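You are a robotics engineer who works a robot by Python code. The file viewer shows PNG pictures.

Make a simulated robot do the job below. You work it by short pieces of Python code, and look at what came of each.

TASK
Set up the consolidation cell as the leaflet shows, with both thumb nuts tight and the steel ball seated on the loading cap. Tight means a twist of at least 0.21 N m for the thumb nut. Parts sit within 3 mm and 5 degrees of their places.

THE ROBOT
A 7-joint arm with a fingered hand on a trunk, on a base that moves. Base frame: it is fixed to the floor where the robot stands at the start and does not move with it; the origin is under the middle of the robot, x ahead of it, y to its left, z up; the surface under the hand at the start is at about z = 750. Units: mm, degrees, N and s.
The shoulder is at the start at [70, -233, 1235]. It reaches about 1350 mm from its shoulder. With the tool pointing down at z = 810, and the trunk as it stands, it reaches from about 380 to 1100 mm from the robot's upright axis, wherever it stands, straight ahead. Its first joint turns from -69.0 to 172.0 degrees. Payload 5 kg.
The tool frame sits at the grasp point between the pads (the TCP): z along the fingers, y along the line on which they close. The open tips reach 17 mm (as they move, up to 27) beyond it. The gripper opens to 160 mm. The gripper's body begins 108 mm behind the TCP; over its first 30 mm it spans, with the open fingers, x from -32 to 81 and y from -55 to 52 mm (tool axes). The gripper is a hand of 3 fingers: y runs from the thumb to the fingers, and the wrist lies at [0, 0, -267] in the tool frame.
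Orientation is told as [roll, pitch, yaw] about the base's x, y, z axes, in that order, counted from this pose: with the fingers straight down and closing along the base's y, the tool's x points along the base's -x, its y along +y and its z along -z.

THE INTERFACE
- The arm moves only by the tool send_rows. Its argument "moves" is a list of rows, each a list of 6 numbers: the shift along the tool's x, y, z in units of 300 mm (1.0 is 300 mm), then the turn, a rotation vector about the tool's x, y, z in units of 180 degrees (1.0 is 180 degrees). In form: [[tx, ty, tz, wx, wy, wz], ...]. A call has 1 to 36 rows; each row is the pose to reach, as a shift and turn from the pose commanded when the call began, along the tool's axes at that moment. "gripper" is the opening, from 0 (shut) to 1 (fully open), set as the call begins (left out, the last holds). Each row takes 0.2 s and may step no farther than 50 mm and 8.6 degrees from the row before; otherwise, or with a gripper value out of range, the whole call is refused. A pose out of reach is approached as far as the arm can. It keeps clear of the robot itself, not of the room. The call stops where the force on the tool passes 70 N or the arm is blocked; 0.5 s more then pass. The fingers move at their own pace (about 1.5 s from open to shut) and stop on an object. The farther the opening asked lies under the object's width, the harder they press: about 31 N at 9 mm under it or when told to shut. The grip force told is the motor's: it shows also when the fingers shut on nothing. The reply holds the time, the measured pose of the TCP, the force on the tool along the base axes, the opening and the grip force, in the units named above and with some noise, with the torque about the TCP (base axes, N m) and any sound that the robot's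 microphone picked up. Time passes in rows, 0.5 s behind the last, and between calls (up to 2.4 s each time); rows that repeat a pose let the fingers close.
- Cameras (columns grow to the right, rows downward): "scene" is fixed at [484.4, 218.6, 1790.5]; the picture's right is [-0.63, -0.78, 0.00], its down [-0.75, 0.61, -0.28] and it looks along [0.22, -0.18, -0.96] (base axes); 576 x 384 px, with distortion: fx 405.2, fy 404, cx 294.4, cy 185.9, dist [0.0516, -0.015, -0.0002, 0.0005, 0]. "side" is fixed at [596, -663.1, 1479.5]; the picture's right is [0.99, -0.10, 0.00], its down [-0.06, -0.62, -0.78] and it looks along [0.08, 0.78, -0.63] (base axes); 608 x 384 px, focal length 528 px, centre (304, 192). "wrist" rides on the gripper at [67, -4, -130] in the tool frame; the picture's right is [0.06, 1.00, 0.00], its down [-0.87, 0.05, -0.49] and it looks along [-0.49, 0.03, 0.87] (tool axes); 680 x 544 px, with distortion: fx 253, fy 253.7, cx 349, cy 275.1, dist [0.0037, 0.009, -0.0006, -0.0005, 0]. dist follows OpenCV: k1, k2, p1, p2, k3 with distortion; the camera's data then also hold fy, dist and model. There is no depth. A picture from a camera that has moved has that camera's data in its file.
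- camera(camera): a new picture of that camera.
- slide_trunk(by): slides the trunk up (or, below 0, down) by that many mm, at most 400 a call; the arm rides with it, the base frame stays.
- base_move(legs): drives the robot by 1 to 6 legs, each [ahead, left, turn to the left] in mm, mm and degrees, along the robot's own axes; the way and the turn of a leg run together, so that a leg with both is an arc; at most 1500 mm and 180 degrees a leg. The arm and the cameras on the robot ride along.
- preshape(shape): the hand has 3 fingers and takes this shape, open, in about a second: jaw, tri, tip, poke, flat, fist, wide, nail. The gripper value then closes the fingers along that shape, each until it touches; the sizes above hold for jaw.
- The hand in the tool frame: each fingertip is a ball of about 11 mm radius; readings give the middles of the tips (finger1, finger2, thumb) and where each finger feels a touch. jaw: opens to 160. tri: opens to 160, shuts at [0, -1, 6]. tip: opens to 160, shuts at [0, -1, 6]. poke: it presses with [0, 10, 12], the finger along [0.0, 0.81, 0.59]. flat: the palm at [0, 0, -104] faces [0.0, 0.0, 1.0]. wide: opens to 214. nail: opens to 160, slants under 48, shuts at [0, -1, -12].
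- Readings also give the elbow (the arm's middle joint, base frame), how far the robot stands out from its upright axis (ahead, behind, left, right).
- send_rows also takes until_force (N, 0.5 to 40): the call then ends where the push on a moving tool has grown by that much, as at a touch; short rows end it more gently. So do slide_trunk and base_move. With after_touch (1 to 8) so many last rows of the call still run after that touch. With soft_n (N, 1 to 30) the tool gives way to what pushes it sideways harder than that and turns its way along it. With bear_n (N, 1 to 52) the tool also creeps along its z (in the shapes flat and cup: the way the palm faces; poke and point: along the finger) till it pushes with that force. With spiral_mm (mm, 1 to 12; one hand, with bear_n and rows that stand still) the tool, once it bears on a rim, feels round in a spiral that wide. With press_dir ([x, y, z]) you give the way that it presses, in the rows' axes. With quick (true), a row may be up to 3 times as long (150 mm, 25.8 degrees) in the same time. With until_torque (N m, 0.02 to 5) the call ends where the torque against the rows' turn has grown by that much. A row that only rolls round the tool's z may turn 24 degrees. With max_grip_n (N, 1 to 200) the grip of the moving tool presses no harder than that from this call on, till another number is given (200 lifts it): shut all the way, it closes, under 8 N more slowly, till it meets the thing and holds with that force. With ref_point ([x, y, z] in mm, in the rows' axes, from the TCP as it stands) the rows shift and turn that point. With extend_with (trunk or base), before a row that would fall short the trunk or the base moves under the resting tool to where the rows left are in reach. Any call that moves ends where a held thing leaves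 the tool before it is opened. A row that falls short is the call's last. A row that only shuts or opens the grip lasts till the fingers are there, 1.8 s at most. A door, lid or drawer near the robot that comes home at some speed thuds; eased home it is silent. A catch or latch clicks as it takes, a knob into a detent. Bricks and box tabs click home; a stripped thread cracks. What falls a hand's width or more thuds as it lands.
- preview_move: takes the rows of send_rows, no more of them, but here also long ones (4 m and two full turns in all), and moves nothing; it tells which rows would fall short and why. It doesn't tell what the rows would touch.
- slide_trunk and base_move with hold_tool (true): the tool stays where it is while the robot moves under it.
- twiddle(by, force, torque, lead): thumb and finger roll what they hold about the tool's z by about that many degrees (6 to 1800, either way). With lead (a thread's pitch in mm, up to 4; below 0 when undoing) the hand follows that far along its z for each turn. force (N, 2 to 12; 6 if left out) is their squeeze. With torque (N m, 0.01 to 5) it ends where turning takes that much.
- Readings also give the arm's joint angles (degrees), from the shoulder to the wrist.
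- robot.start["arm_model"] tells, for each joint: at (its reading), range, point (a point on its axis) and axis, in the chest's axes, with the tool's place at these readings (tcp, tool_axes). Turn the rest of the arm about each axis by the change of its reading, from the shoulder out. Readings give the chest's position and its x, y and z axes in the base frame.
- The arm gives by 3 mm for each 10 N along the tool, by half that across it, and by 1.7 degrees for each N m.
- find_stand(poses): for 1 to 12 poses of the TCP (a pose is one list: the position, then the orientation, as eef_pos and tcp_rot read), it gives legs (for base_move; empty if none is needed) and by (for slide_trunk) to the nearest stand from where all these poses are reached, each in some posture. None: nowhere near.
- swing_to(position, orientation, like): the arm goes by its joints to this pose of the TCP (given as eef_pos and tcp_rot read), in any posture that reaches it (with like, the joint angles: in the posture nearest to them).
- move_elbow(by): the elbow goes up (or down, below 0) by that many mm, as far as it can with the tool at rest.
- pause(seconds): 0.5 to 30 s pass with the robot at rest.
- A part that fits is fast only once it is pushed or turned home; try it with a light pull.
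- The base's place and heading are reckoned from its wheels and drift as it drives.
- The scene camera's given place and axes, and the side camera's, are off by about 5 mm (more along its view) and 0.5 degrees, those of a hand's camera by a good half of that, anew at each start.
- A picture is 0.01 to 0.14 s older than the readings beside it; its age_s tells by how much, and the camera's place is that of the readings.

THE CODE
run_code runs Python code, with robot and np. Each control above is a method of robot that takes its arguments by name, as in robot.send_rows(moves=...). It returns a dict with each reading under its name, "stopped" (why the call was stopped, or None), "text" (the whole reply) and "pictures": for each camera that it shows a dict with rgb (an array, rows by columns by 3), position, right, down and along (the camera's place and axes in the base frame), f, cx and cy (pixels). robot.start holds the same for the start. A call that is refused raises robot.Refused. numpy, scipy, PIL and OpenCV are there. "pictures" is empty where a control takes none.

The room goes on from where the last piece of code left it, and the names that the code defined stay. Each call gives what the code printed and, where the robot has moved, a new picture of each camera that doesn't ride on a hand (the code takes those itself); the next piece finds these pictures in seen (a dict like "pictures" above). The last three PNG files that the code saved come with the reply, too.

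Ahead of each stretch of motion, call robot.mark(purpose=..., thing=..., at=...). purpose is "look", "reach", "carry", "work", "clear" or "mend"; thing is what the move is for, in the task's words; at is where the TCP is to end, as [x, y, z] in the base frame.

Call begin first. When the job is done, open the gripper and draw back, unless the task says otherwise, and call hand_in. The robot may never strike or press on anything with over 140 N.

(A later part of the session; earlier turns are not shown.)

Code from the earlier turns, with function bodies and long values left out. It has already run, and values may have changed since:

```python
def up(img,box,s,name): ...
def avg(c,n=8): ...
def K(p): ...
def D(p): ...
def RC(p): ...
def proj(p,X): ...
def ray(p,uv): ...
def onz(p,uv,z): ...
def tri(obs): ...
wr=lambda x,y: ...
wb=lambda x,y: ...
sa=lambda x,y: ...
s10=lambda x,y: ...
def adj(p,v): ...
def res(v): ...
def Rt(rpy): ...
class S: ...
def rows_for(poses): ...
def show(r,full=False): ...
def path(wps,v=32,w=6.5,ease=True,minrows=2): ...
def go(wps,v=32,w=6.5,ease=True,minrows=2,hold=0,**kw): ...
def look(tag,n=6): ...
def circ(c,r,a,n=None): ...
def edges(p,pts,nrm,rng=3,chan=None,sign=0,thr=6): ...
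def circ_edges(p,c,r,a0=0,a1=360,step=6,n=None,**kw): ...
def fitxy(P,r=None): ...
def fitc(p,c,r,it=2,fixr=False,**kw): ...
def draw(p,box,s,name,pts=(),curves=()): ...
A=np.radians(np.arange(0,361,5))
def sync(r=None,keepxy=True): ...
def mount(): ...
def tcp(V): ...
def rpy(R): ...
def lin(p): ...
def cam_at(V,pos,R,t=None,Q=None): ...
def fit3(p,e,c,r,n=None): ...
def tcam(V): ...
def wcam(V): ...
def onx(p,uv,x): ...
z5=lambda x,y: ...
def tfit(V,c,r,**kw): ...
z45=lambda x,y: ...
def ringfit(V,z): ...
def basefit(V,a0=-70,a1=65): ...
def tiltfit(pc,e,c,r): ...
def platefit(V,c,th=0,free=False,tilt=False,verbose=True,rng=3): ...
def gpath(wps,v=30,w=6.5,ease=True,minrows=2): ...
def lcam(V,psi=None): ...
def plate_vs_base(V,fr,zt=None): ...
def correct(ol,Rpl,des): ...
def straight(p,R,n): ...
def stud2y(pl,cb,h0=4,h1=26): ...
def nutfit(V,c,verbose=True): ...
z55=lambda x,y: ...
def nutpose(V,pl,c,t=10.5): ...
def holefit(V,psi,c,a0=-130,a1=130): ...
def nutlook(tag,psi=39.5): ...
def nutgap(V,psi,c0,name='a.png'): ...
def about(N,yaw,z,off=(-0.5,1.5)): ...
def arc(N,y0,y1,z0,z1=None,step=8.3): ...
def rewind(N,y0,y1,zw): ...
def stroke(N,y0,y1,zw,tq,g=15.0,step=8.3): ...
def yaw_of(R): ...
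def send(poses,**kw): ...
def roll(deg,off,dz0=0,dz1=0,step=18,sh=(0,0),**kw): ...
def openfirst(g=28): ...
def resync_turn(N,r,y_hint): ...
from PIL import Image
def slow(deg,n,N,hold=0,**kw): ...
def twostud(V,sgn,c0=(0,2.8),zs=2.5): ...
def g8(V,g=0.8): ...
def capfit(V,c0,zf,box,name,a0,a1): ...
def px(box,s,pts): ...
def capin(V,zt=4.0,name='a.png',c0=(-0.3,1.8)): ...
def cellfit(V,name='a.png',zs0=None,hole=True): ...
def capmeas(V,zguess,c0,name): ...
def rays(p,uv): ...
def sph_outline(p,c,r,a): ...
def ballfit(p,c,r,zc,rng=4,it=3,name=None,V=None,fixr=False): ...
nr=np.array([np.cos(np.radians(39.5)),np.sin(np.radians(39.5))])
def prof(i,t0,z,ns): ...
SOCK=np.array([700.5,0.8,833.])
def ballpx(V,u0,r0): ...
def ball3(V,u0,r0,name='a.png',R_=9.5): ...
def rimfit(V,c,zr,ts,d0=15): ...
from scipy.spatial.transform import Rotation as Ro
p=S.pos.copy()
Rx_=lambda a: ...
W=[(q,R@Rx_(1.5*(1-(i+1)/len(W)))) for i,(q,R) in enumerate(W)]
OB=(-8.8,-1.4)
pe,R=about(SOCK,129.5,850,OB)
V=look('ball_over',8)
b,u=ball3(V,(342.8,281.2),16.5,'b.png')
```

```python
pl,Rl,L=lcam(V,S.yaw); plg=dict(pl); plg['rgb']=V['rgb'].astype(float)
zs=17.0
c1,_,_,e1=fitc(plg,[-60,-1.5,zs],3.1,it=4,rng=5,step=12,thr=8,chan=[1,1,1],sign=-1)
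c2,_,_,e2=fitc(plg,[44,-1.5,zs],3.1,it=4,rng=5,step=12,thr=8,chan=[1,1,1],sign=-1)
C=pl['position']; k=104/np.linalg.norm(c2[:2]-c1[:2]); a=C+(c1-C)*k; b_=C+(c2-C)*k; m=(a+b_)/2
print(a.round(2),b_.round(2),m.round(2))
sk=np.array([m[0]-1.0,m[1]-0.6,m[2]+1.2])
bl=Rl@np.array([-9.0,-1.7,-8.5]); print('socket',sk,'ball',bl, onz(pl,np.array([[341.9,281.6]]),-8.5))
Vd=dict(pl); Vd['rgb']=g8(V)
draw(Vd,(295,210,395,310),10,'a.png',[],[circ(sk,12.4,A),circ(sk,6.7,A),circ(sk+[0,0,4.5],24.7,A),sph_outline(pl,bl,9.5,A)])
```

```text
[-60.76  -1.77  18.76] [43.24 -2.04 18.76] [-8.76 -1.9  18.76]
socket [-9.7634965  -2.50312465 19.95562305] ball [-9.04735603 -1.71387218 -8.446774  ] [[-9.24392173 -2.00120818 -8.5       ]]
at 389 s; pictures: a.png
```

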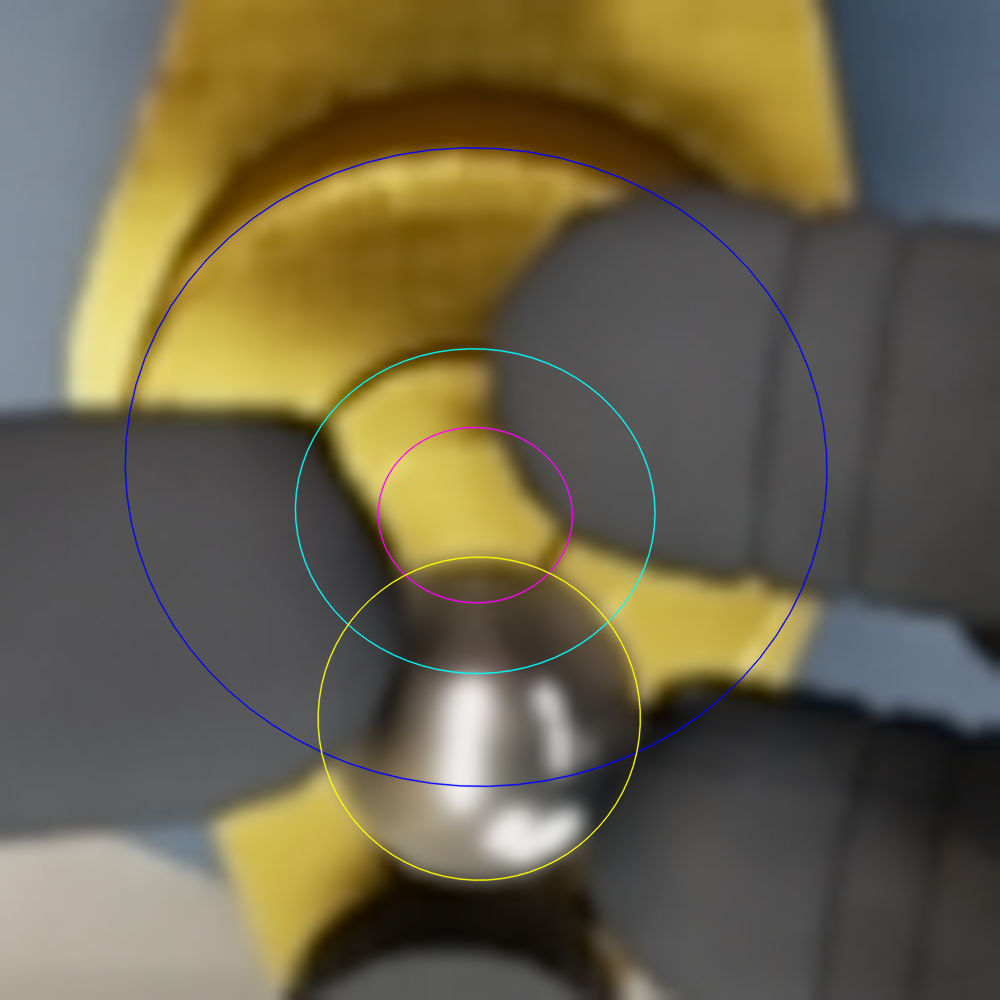

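```python
t=S.pos+L@np.array([-0.55,-0.55,0])
robot.mark(purpose='carry',thing='steel ball',at=[float(t[0]),float(t[1]),float(t[2]-19.5)])
ps=[(t-[0,0,d],S.R) for d in (4,9,13,15.5,17,18,19,20,21,22)]
r=send(ps,until_force=1.8)
V=look('ball_touch',8)
pl,Rl,L=lcam(V,S.yaw); plg=dict(pl); plg['rgb']=V['rgb'].astype(float)
zs=-0.5
c1,_,_,e1=fitc(plg,[-60.2,-1.3,zs],3.1,it=4,rng=5,step=12,thr=8,chan=[1,1,1],sign=-1)
c2,_,_,e2=fitc(plg,[43.8,-1.5,zs],3.1,it=4,rng=5,step=12,thr=8,chan=[1,1,1],sign=-1)
C=pl['position']; k=104/np.linalg.norm(c2[:2]-c1[:2]); a=C+(c1-C)*k; b_=C+(c2-C)*k; m=(a+b_)/2
sk=np.array([m[0]-1.0,m[1]-0.6,m[2]+1.2]); print('socket',sk)
Vd=dict(pl); Vd['rgb']=g8(V)
draw(Vd,(295,210,395,310),10,'a.png',[],[circ(sk,12.4,A),circ(sk,6.7,A),circ(sk+[0,0,4.5],24.7,A),sph_outline(pl,bl,9.5,A)])
```

```text
time_s: 391.1 | eef_pos: [705.8, -6.9, 834.1] | tcp_rot: [0.2, 0.2, 129.6] | contact_force: [0.5, -0.2, 1.0] | moment: [0.01, -0.01, 0.02] | width: 6.7 | grasp_force: 2.8 | shape: nail | fingertips: [[15.4, 7.6, -12.0], [-15.4, 16.5, -11.5], [0.1, -17.9, -12.8]] | touch: [-, [-12.3, 8.4, -9.9], [-4.7, -9.0, -10.7]] | joint angles: [110.1, 17.2, -121.3, 107.2, -61.0, 11.1, -42.0] | joints allow a turn about the tool's z of: [220.0, -140.0] | stopped in row 9: the force on the tool changed by as much as was asked; the commanded pose now lies on the row's line, as far along as the tool got
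socket [-9.89234024 -1.48842447  1.83218771]
at 391 s; pictures: scene, side, a.png
```

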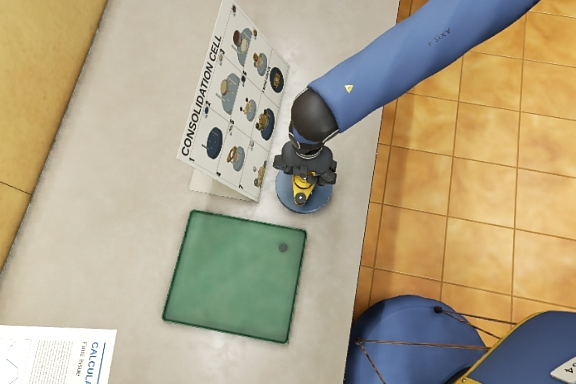

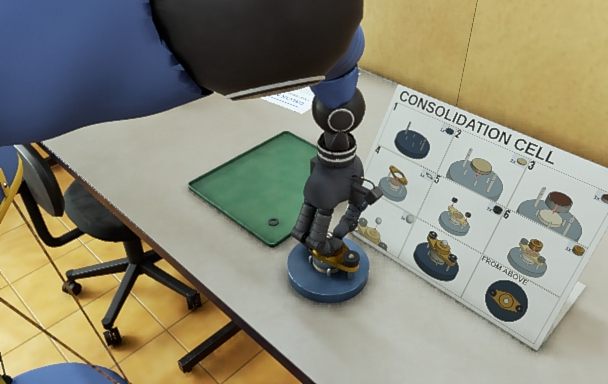

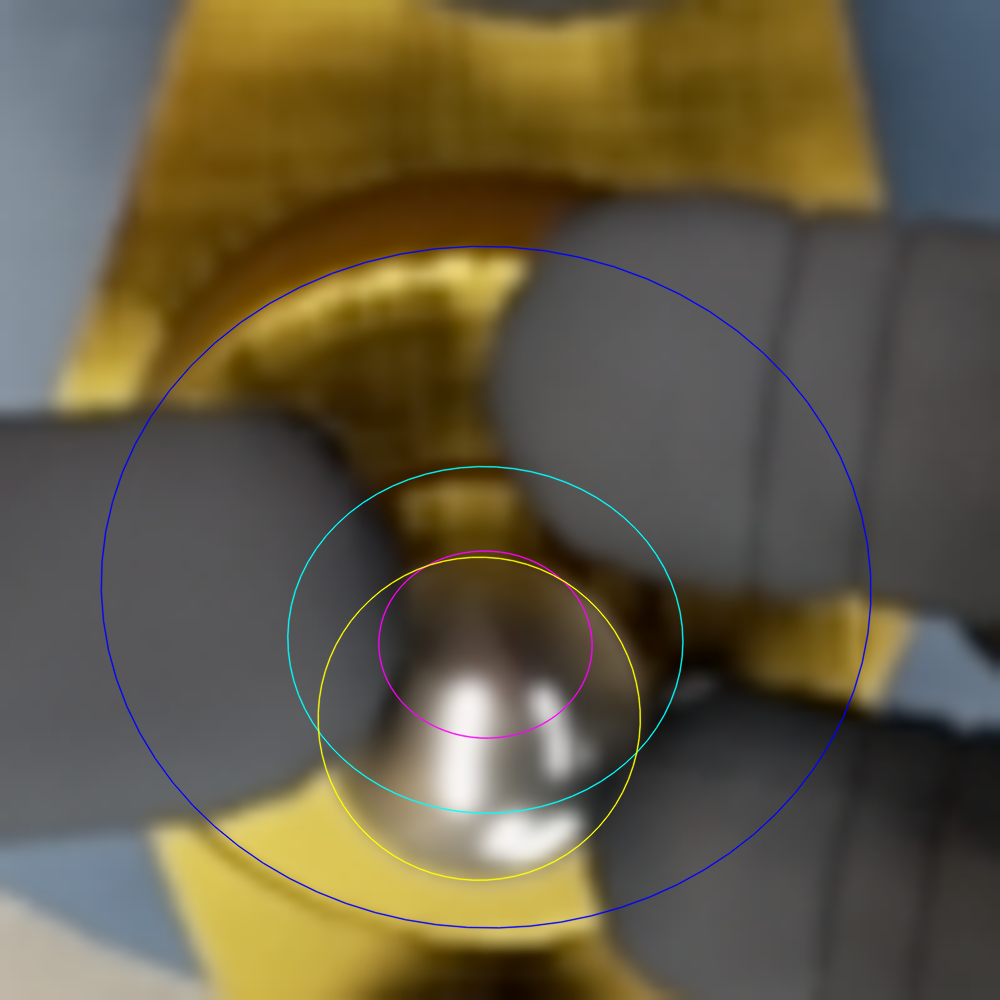

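```python
S.pos=t-[0,0,18.1]
robot.mark(purpose='clear',thing='steel ball',at=[640.0,-60.0,990.0])
r=send([(S.pos,S.R)]*2,gripper=27/160)
V=look('ball_free',8)
pl,Rl,L=lcam(V,S.yaw); Vd=dict(pl); Vd['rgb']=g8(V)
draw(Vd,(295,210,395,310),10,'a.png',[],[circ(sk,12.4,A),sph_outline(pl,sk+[0,0,-6.8],9.5,A)])
```

```text
time_s: 393.2 | eef_pos: [704.3, -6.4, 834.0] | tcp_rot: [0.2, 0.2, 129.6] | contact_force: [-0.8, 0.5, 0.5] | mean force: [0.03, -0.09, 0.07] | moment: [0.0, 0.06, -0.03] | width: 26.5 | grasp_force: 0.1 | shape: nail | fingertips: [[15.2, 24.7, -12.0], [-15.1, 23.6, -11.0], [0.0, -24.9, -14.0]] | joint angles: [110.1, 17.2, -121.3, 107.3, -61.0, 11.0, -41.8] | joints allow a turn about the tool's z of: [220.0, -140.0]
at 393 s; pictures: scene, side, a.png
```

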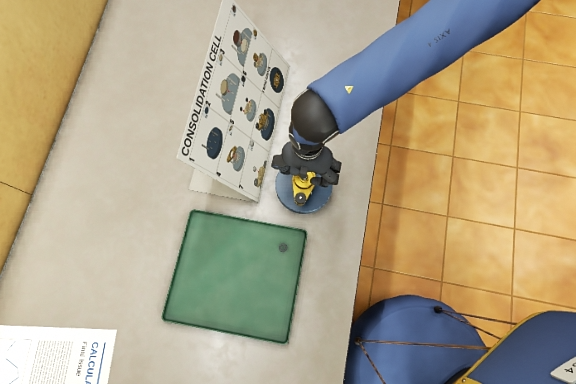

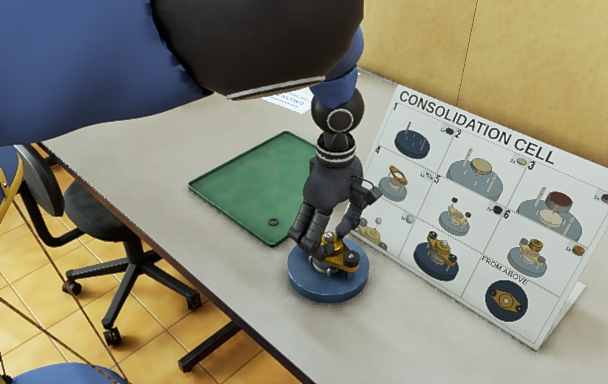

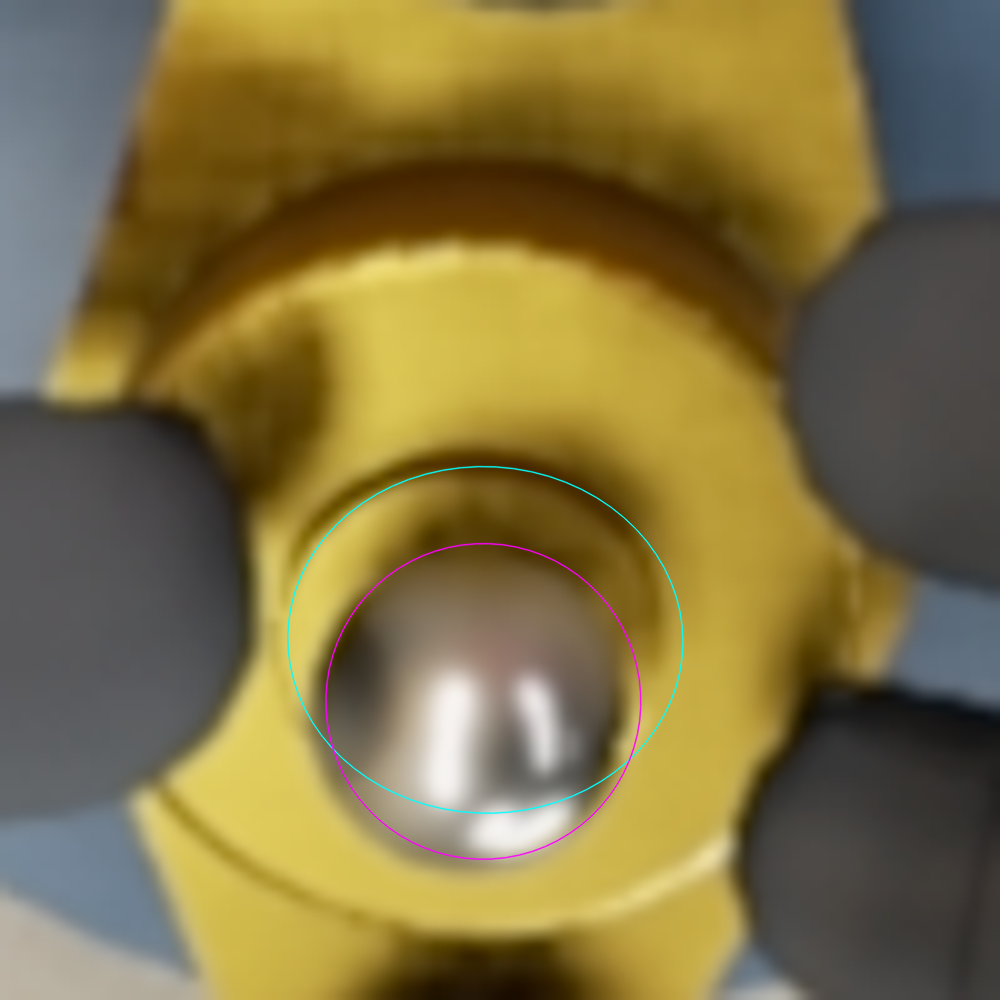

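```python
p=S.pos.copy()
r=go([[p[0],p[1],p[2]+48,S.yaw]],v=14)
V=look('done_close',8)
up(g8(V),(250,90,450,330),5,'a.png')
r=go([[p[0]-20,p[1]-20,935,S.yaw],[610,-120,1000,S.yaw-10]],v=30,gripper=1.0,max_grip_n=200)
V2=look('done_far',8)
sd=avg('side',10); up(g8(sd),(270,205,390,315),9,'b.png')
sc=avg('scene',10); up(g8(sc),(265,150,345,230),12,'c.png')
```

```text
time_s: 394.7 | eef_pos: [704.0, -5.5, 882.7] | tcp_rot: [0.2, 0.2, 129.6] | contact_force: [0.6, -0.1, -0.9] | moment: [-0.04, -0.01, 0.02] | width: 26.5 | grasp_force: 0.0 | shape: nail | fingertips: [[15.2, 24.7, -12.0], [-15.1, 23.6, -11.0], [0.0, -24.9, -14.0]] | joint angles: [113.1, 18.0, -119.1, 108.1, -63.3, 14.2, -41.7] | joints allow a turn about the tool's z of: [220.0, -140.0]
time_s: 396.8 | eef_pos: [610.9, -120.3, 1003.6] | tcp_rot: [0.1, -0.3, 119.5] | contact_force: [0.2, 0.2, 1.0] | moment: [-0.03, -0.01, 0.02] | width: 159.8 | grasp_force: 0.1 | shape: nail | fingertips: [[14.9, 91.0, 5.9], [-14.3, 90.7, 7.1], [0.4, -91.6, 5.1]] | joint angles: [125.2, 32.9, -116.0, 125.1, -68.7, 20.6, -30.2] | joints allow a turn about the tool's z of: [200.0, -140.0]
at 397 s; pictures: scene, side, a.png, b.png, c.png
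```

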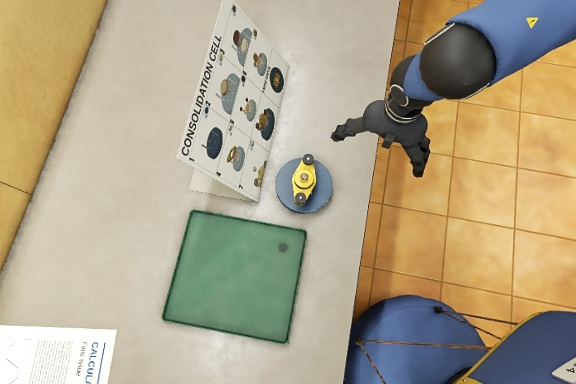

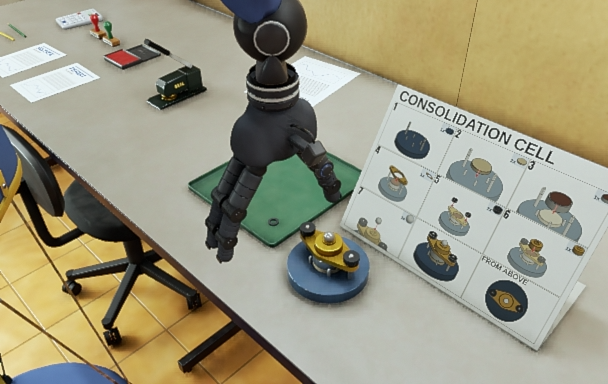

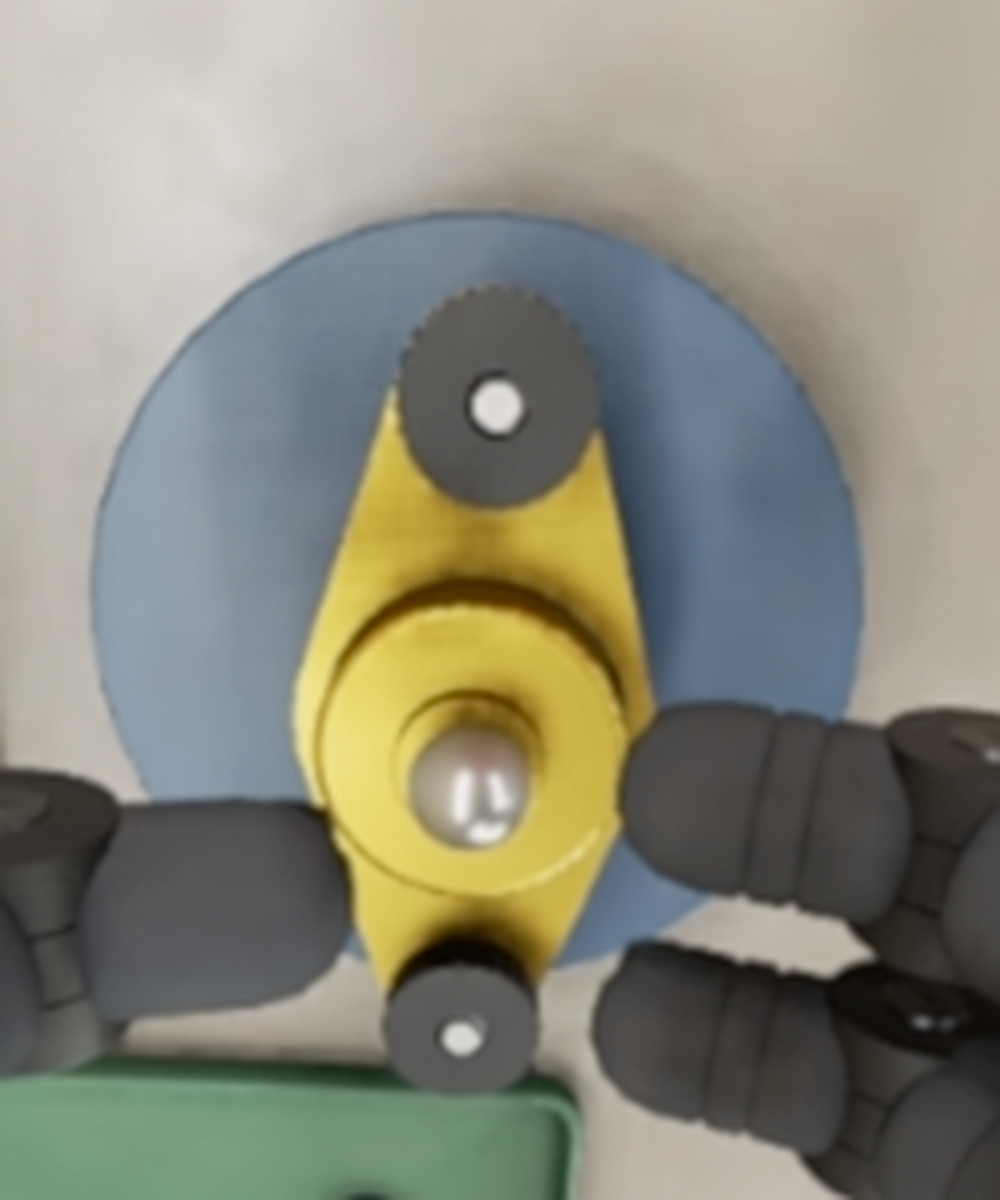

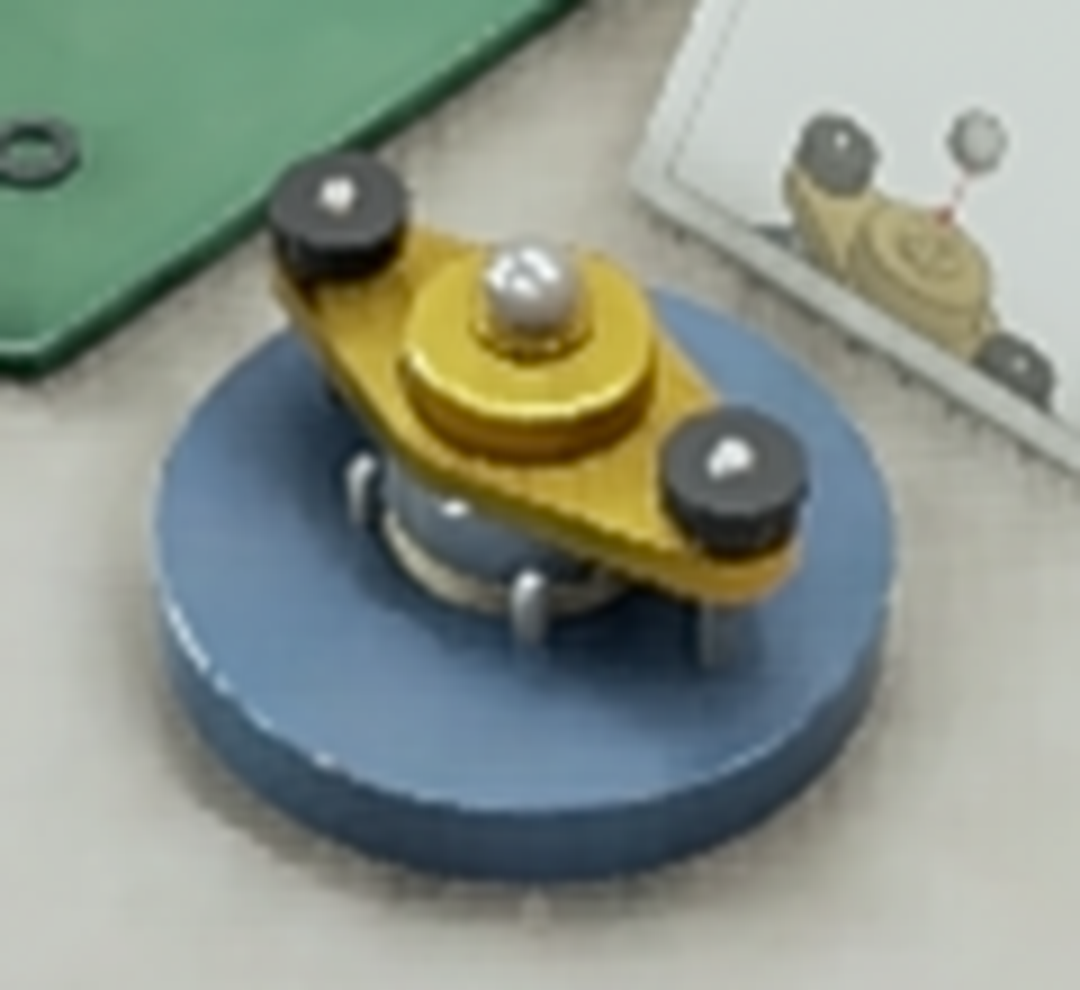

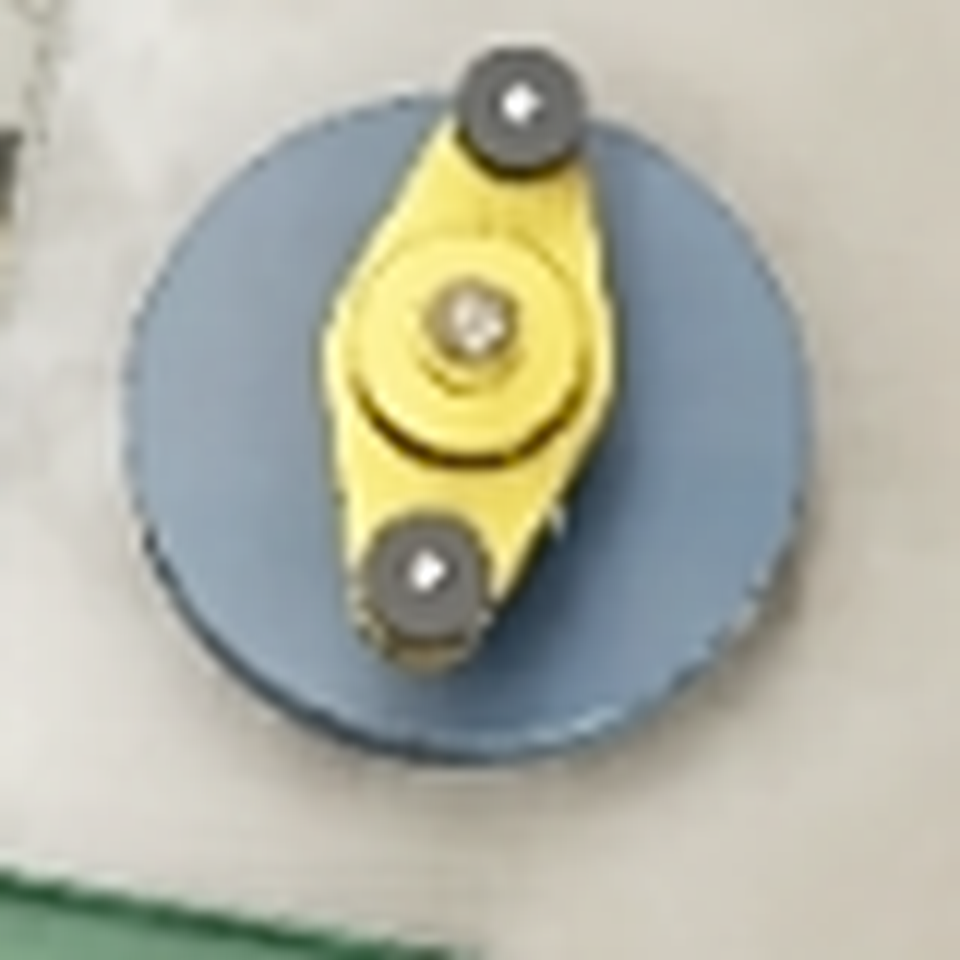

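```python
pl,Rl,L=lcam(V,129.5); plg=dict(pl); plg['rgb']=V['rgb'].astype(float)
c1,_,_,e1=fitc(plg,[-60.2,-1.5,48.5],3.1,it=4,rng=5,step=12,thr=8,chan=[1,1,1],sign=-1)
c2,_,_,e2=fitc(plg,[43.8,-1.7,48.5],3.1,it=4,rng=5,step=12,thr=8,chan=[1,1,1],sign=-1)
C=pl['position']; k=104/np.linalg.norm(c2[:2]-c1[:2]); a=C+(c1-C)*k; b_=C+(c2-C)*k; m=(a+b_)/2
u=np.array([[250+470/5-0.5,90+788/5-0.5]])
print('ball from stud middle',(onz(pl,u,m[2]-5.8)[0]-m).round(1))
s0=robot.start['pictures']['scene']['rgb']
Image.fromarray(np.dstack([s0.mean(2),sc['rgb'].mean(2),sc['rgb'].mean(2)]).astype(np.uint8)).resize((1152,768),Image.LANCZOS).save('a.png')
print([ (r_['time_s'],l) for r_ in S.log for l in r_['text'].split('\n') if 'sound' in l.lower() or 'thud' in l.lower() or 'crack' in l.lower()])
```

```text
ball from stud middle [-1.7 -0.9 -5.8]
[]
at 397 s; pictures: a.png
```

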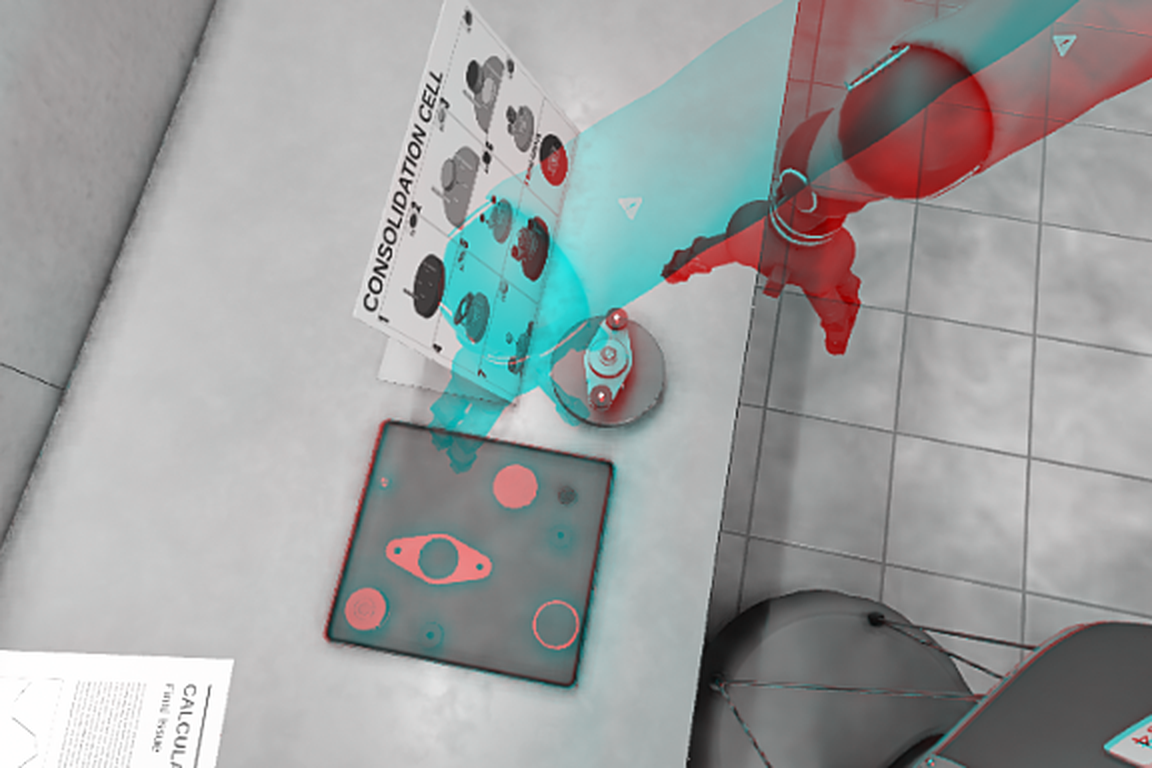

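Request:
hand_in()

```text
Handed in.
```

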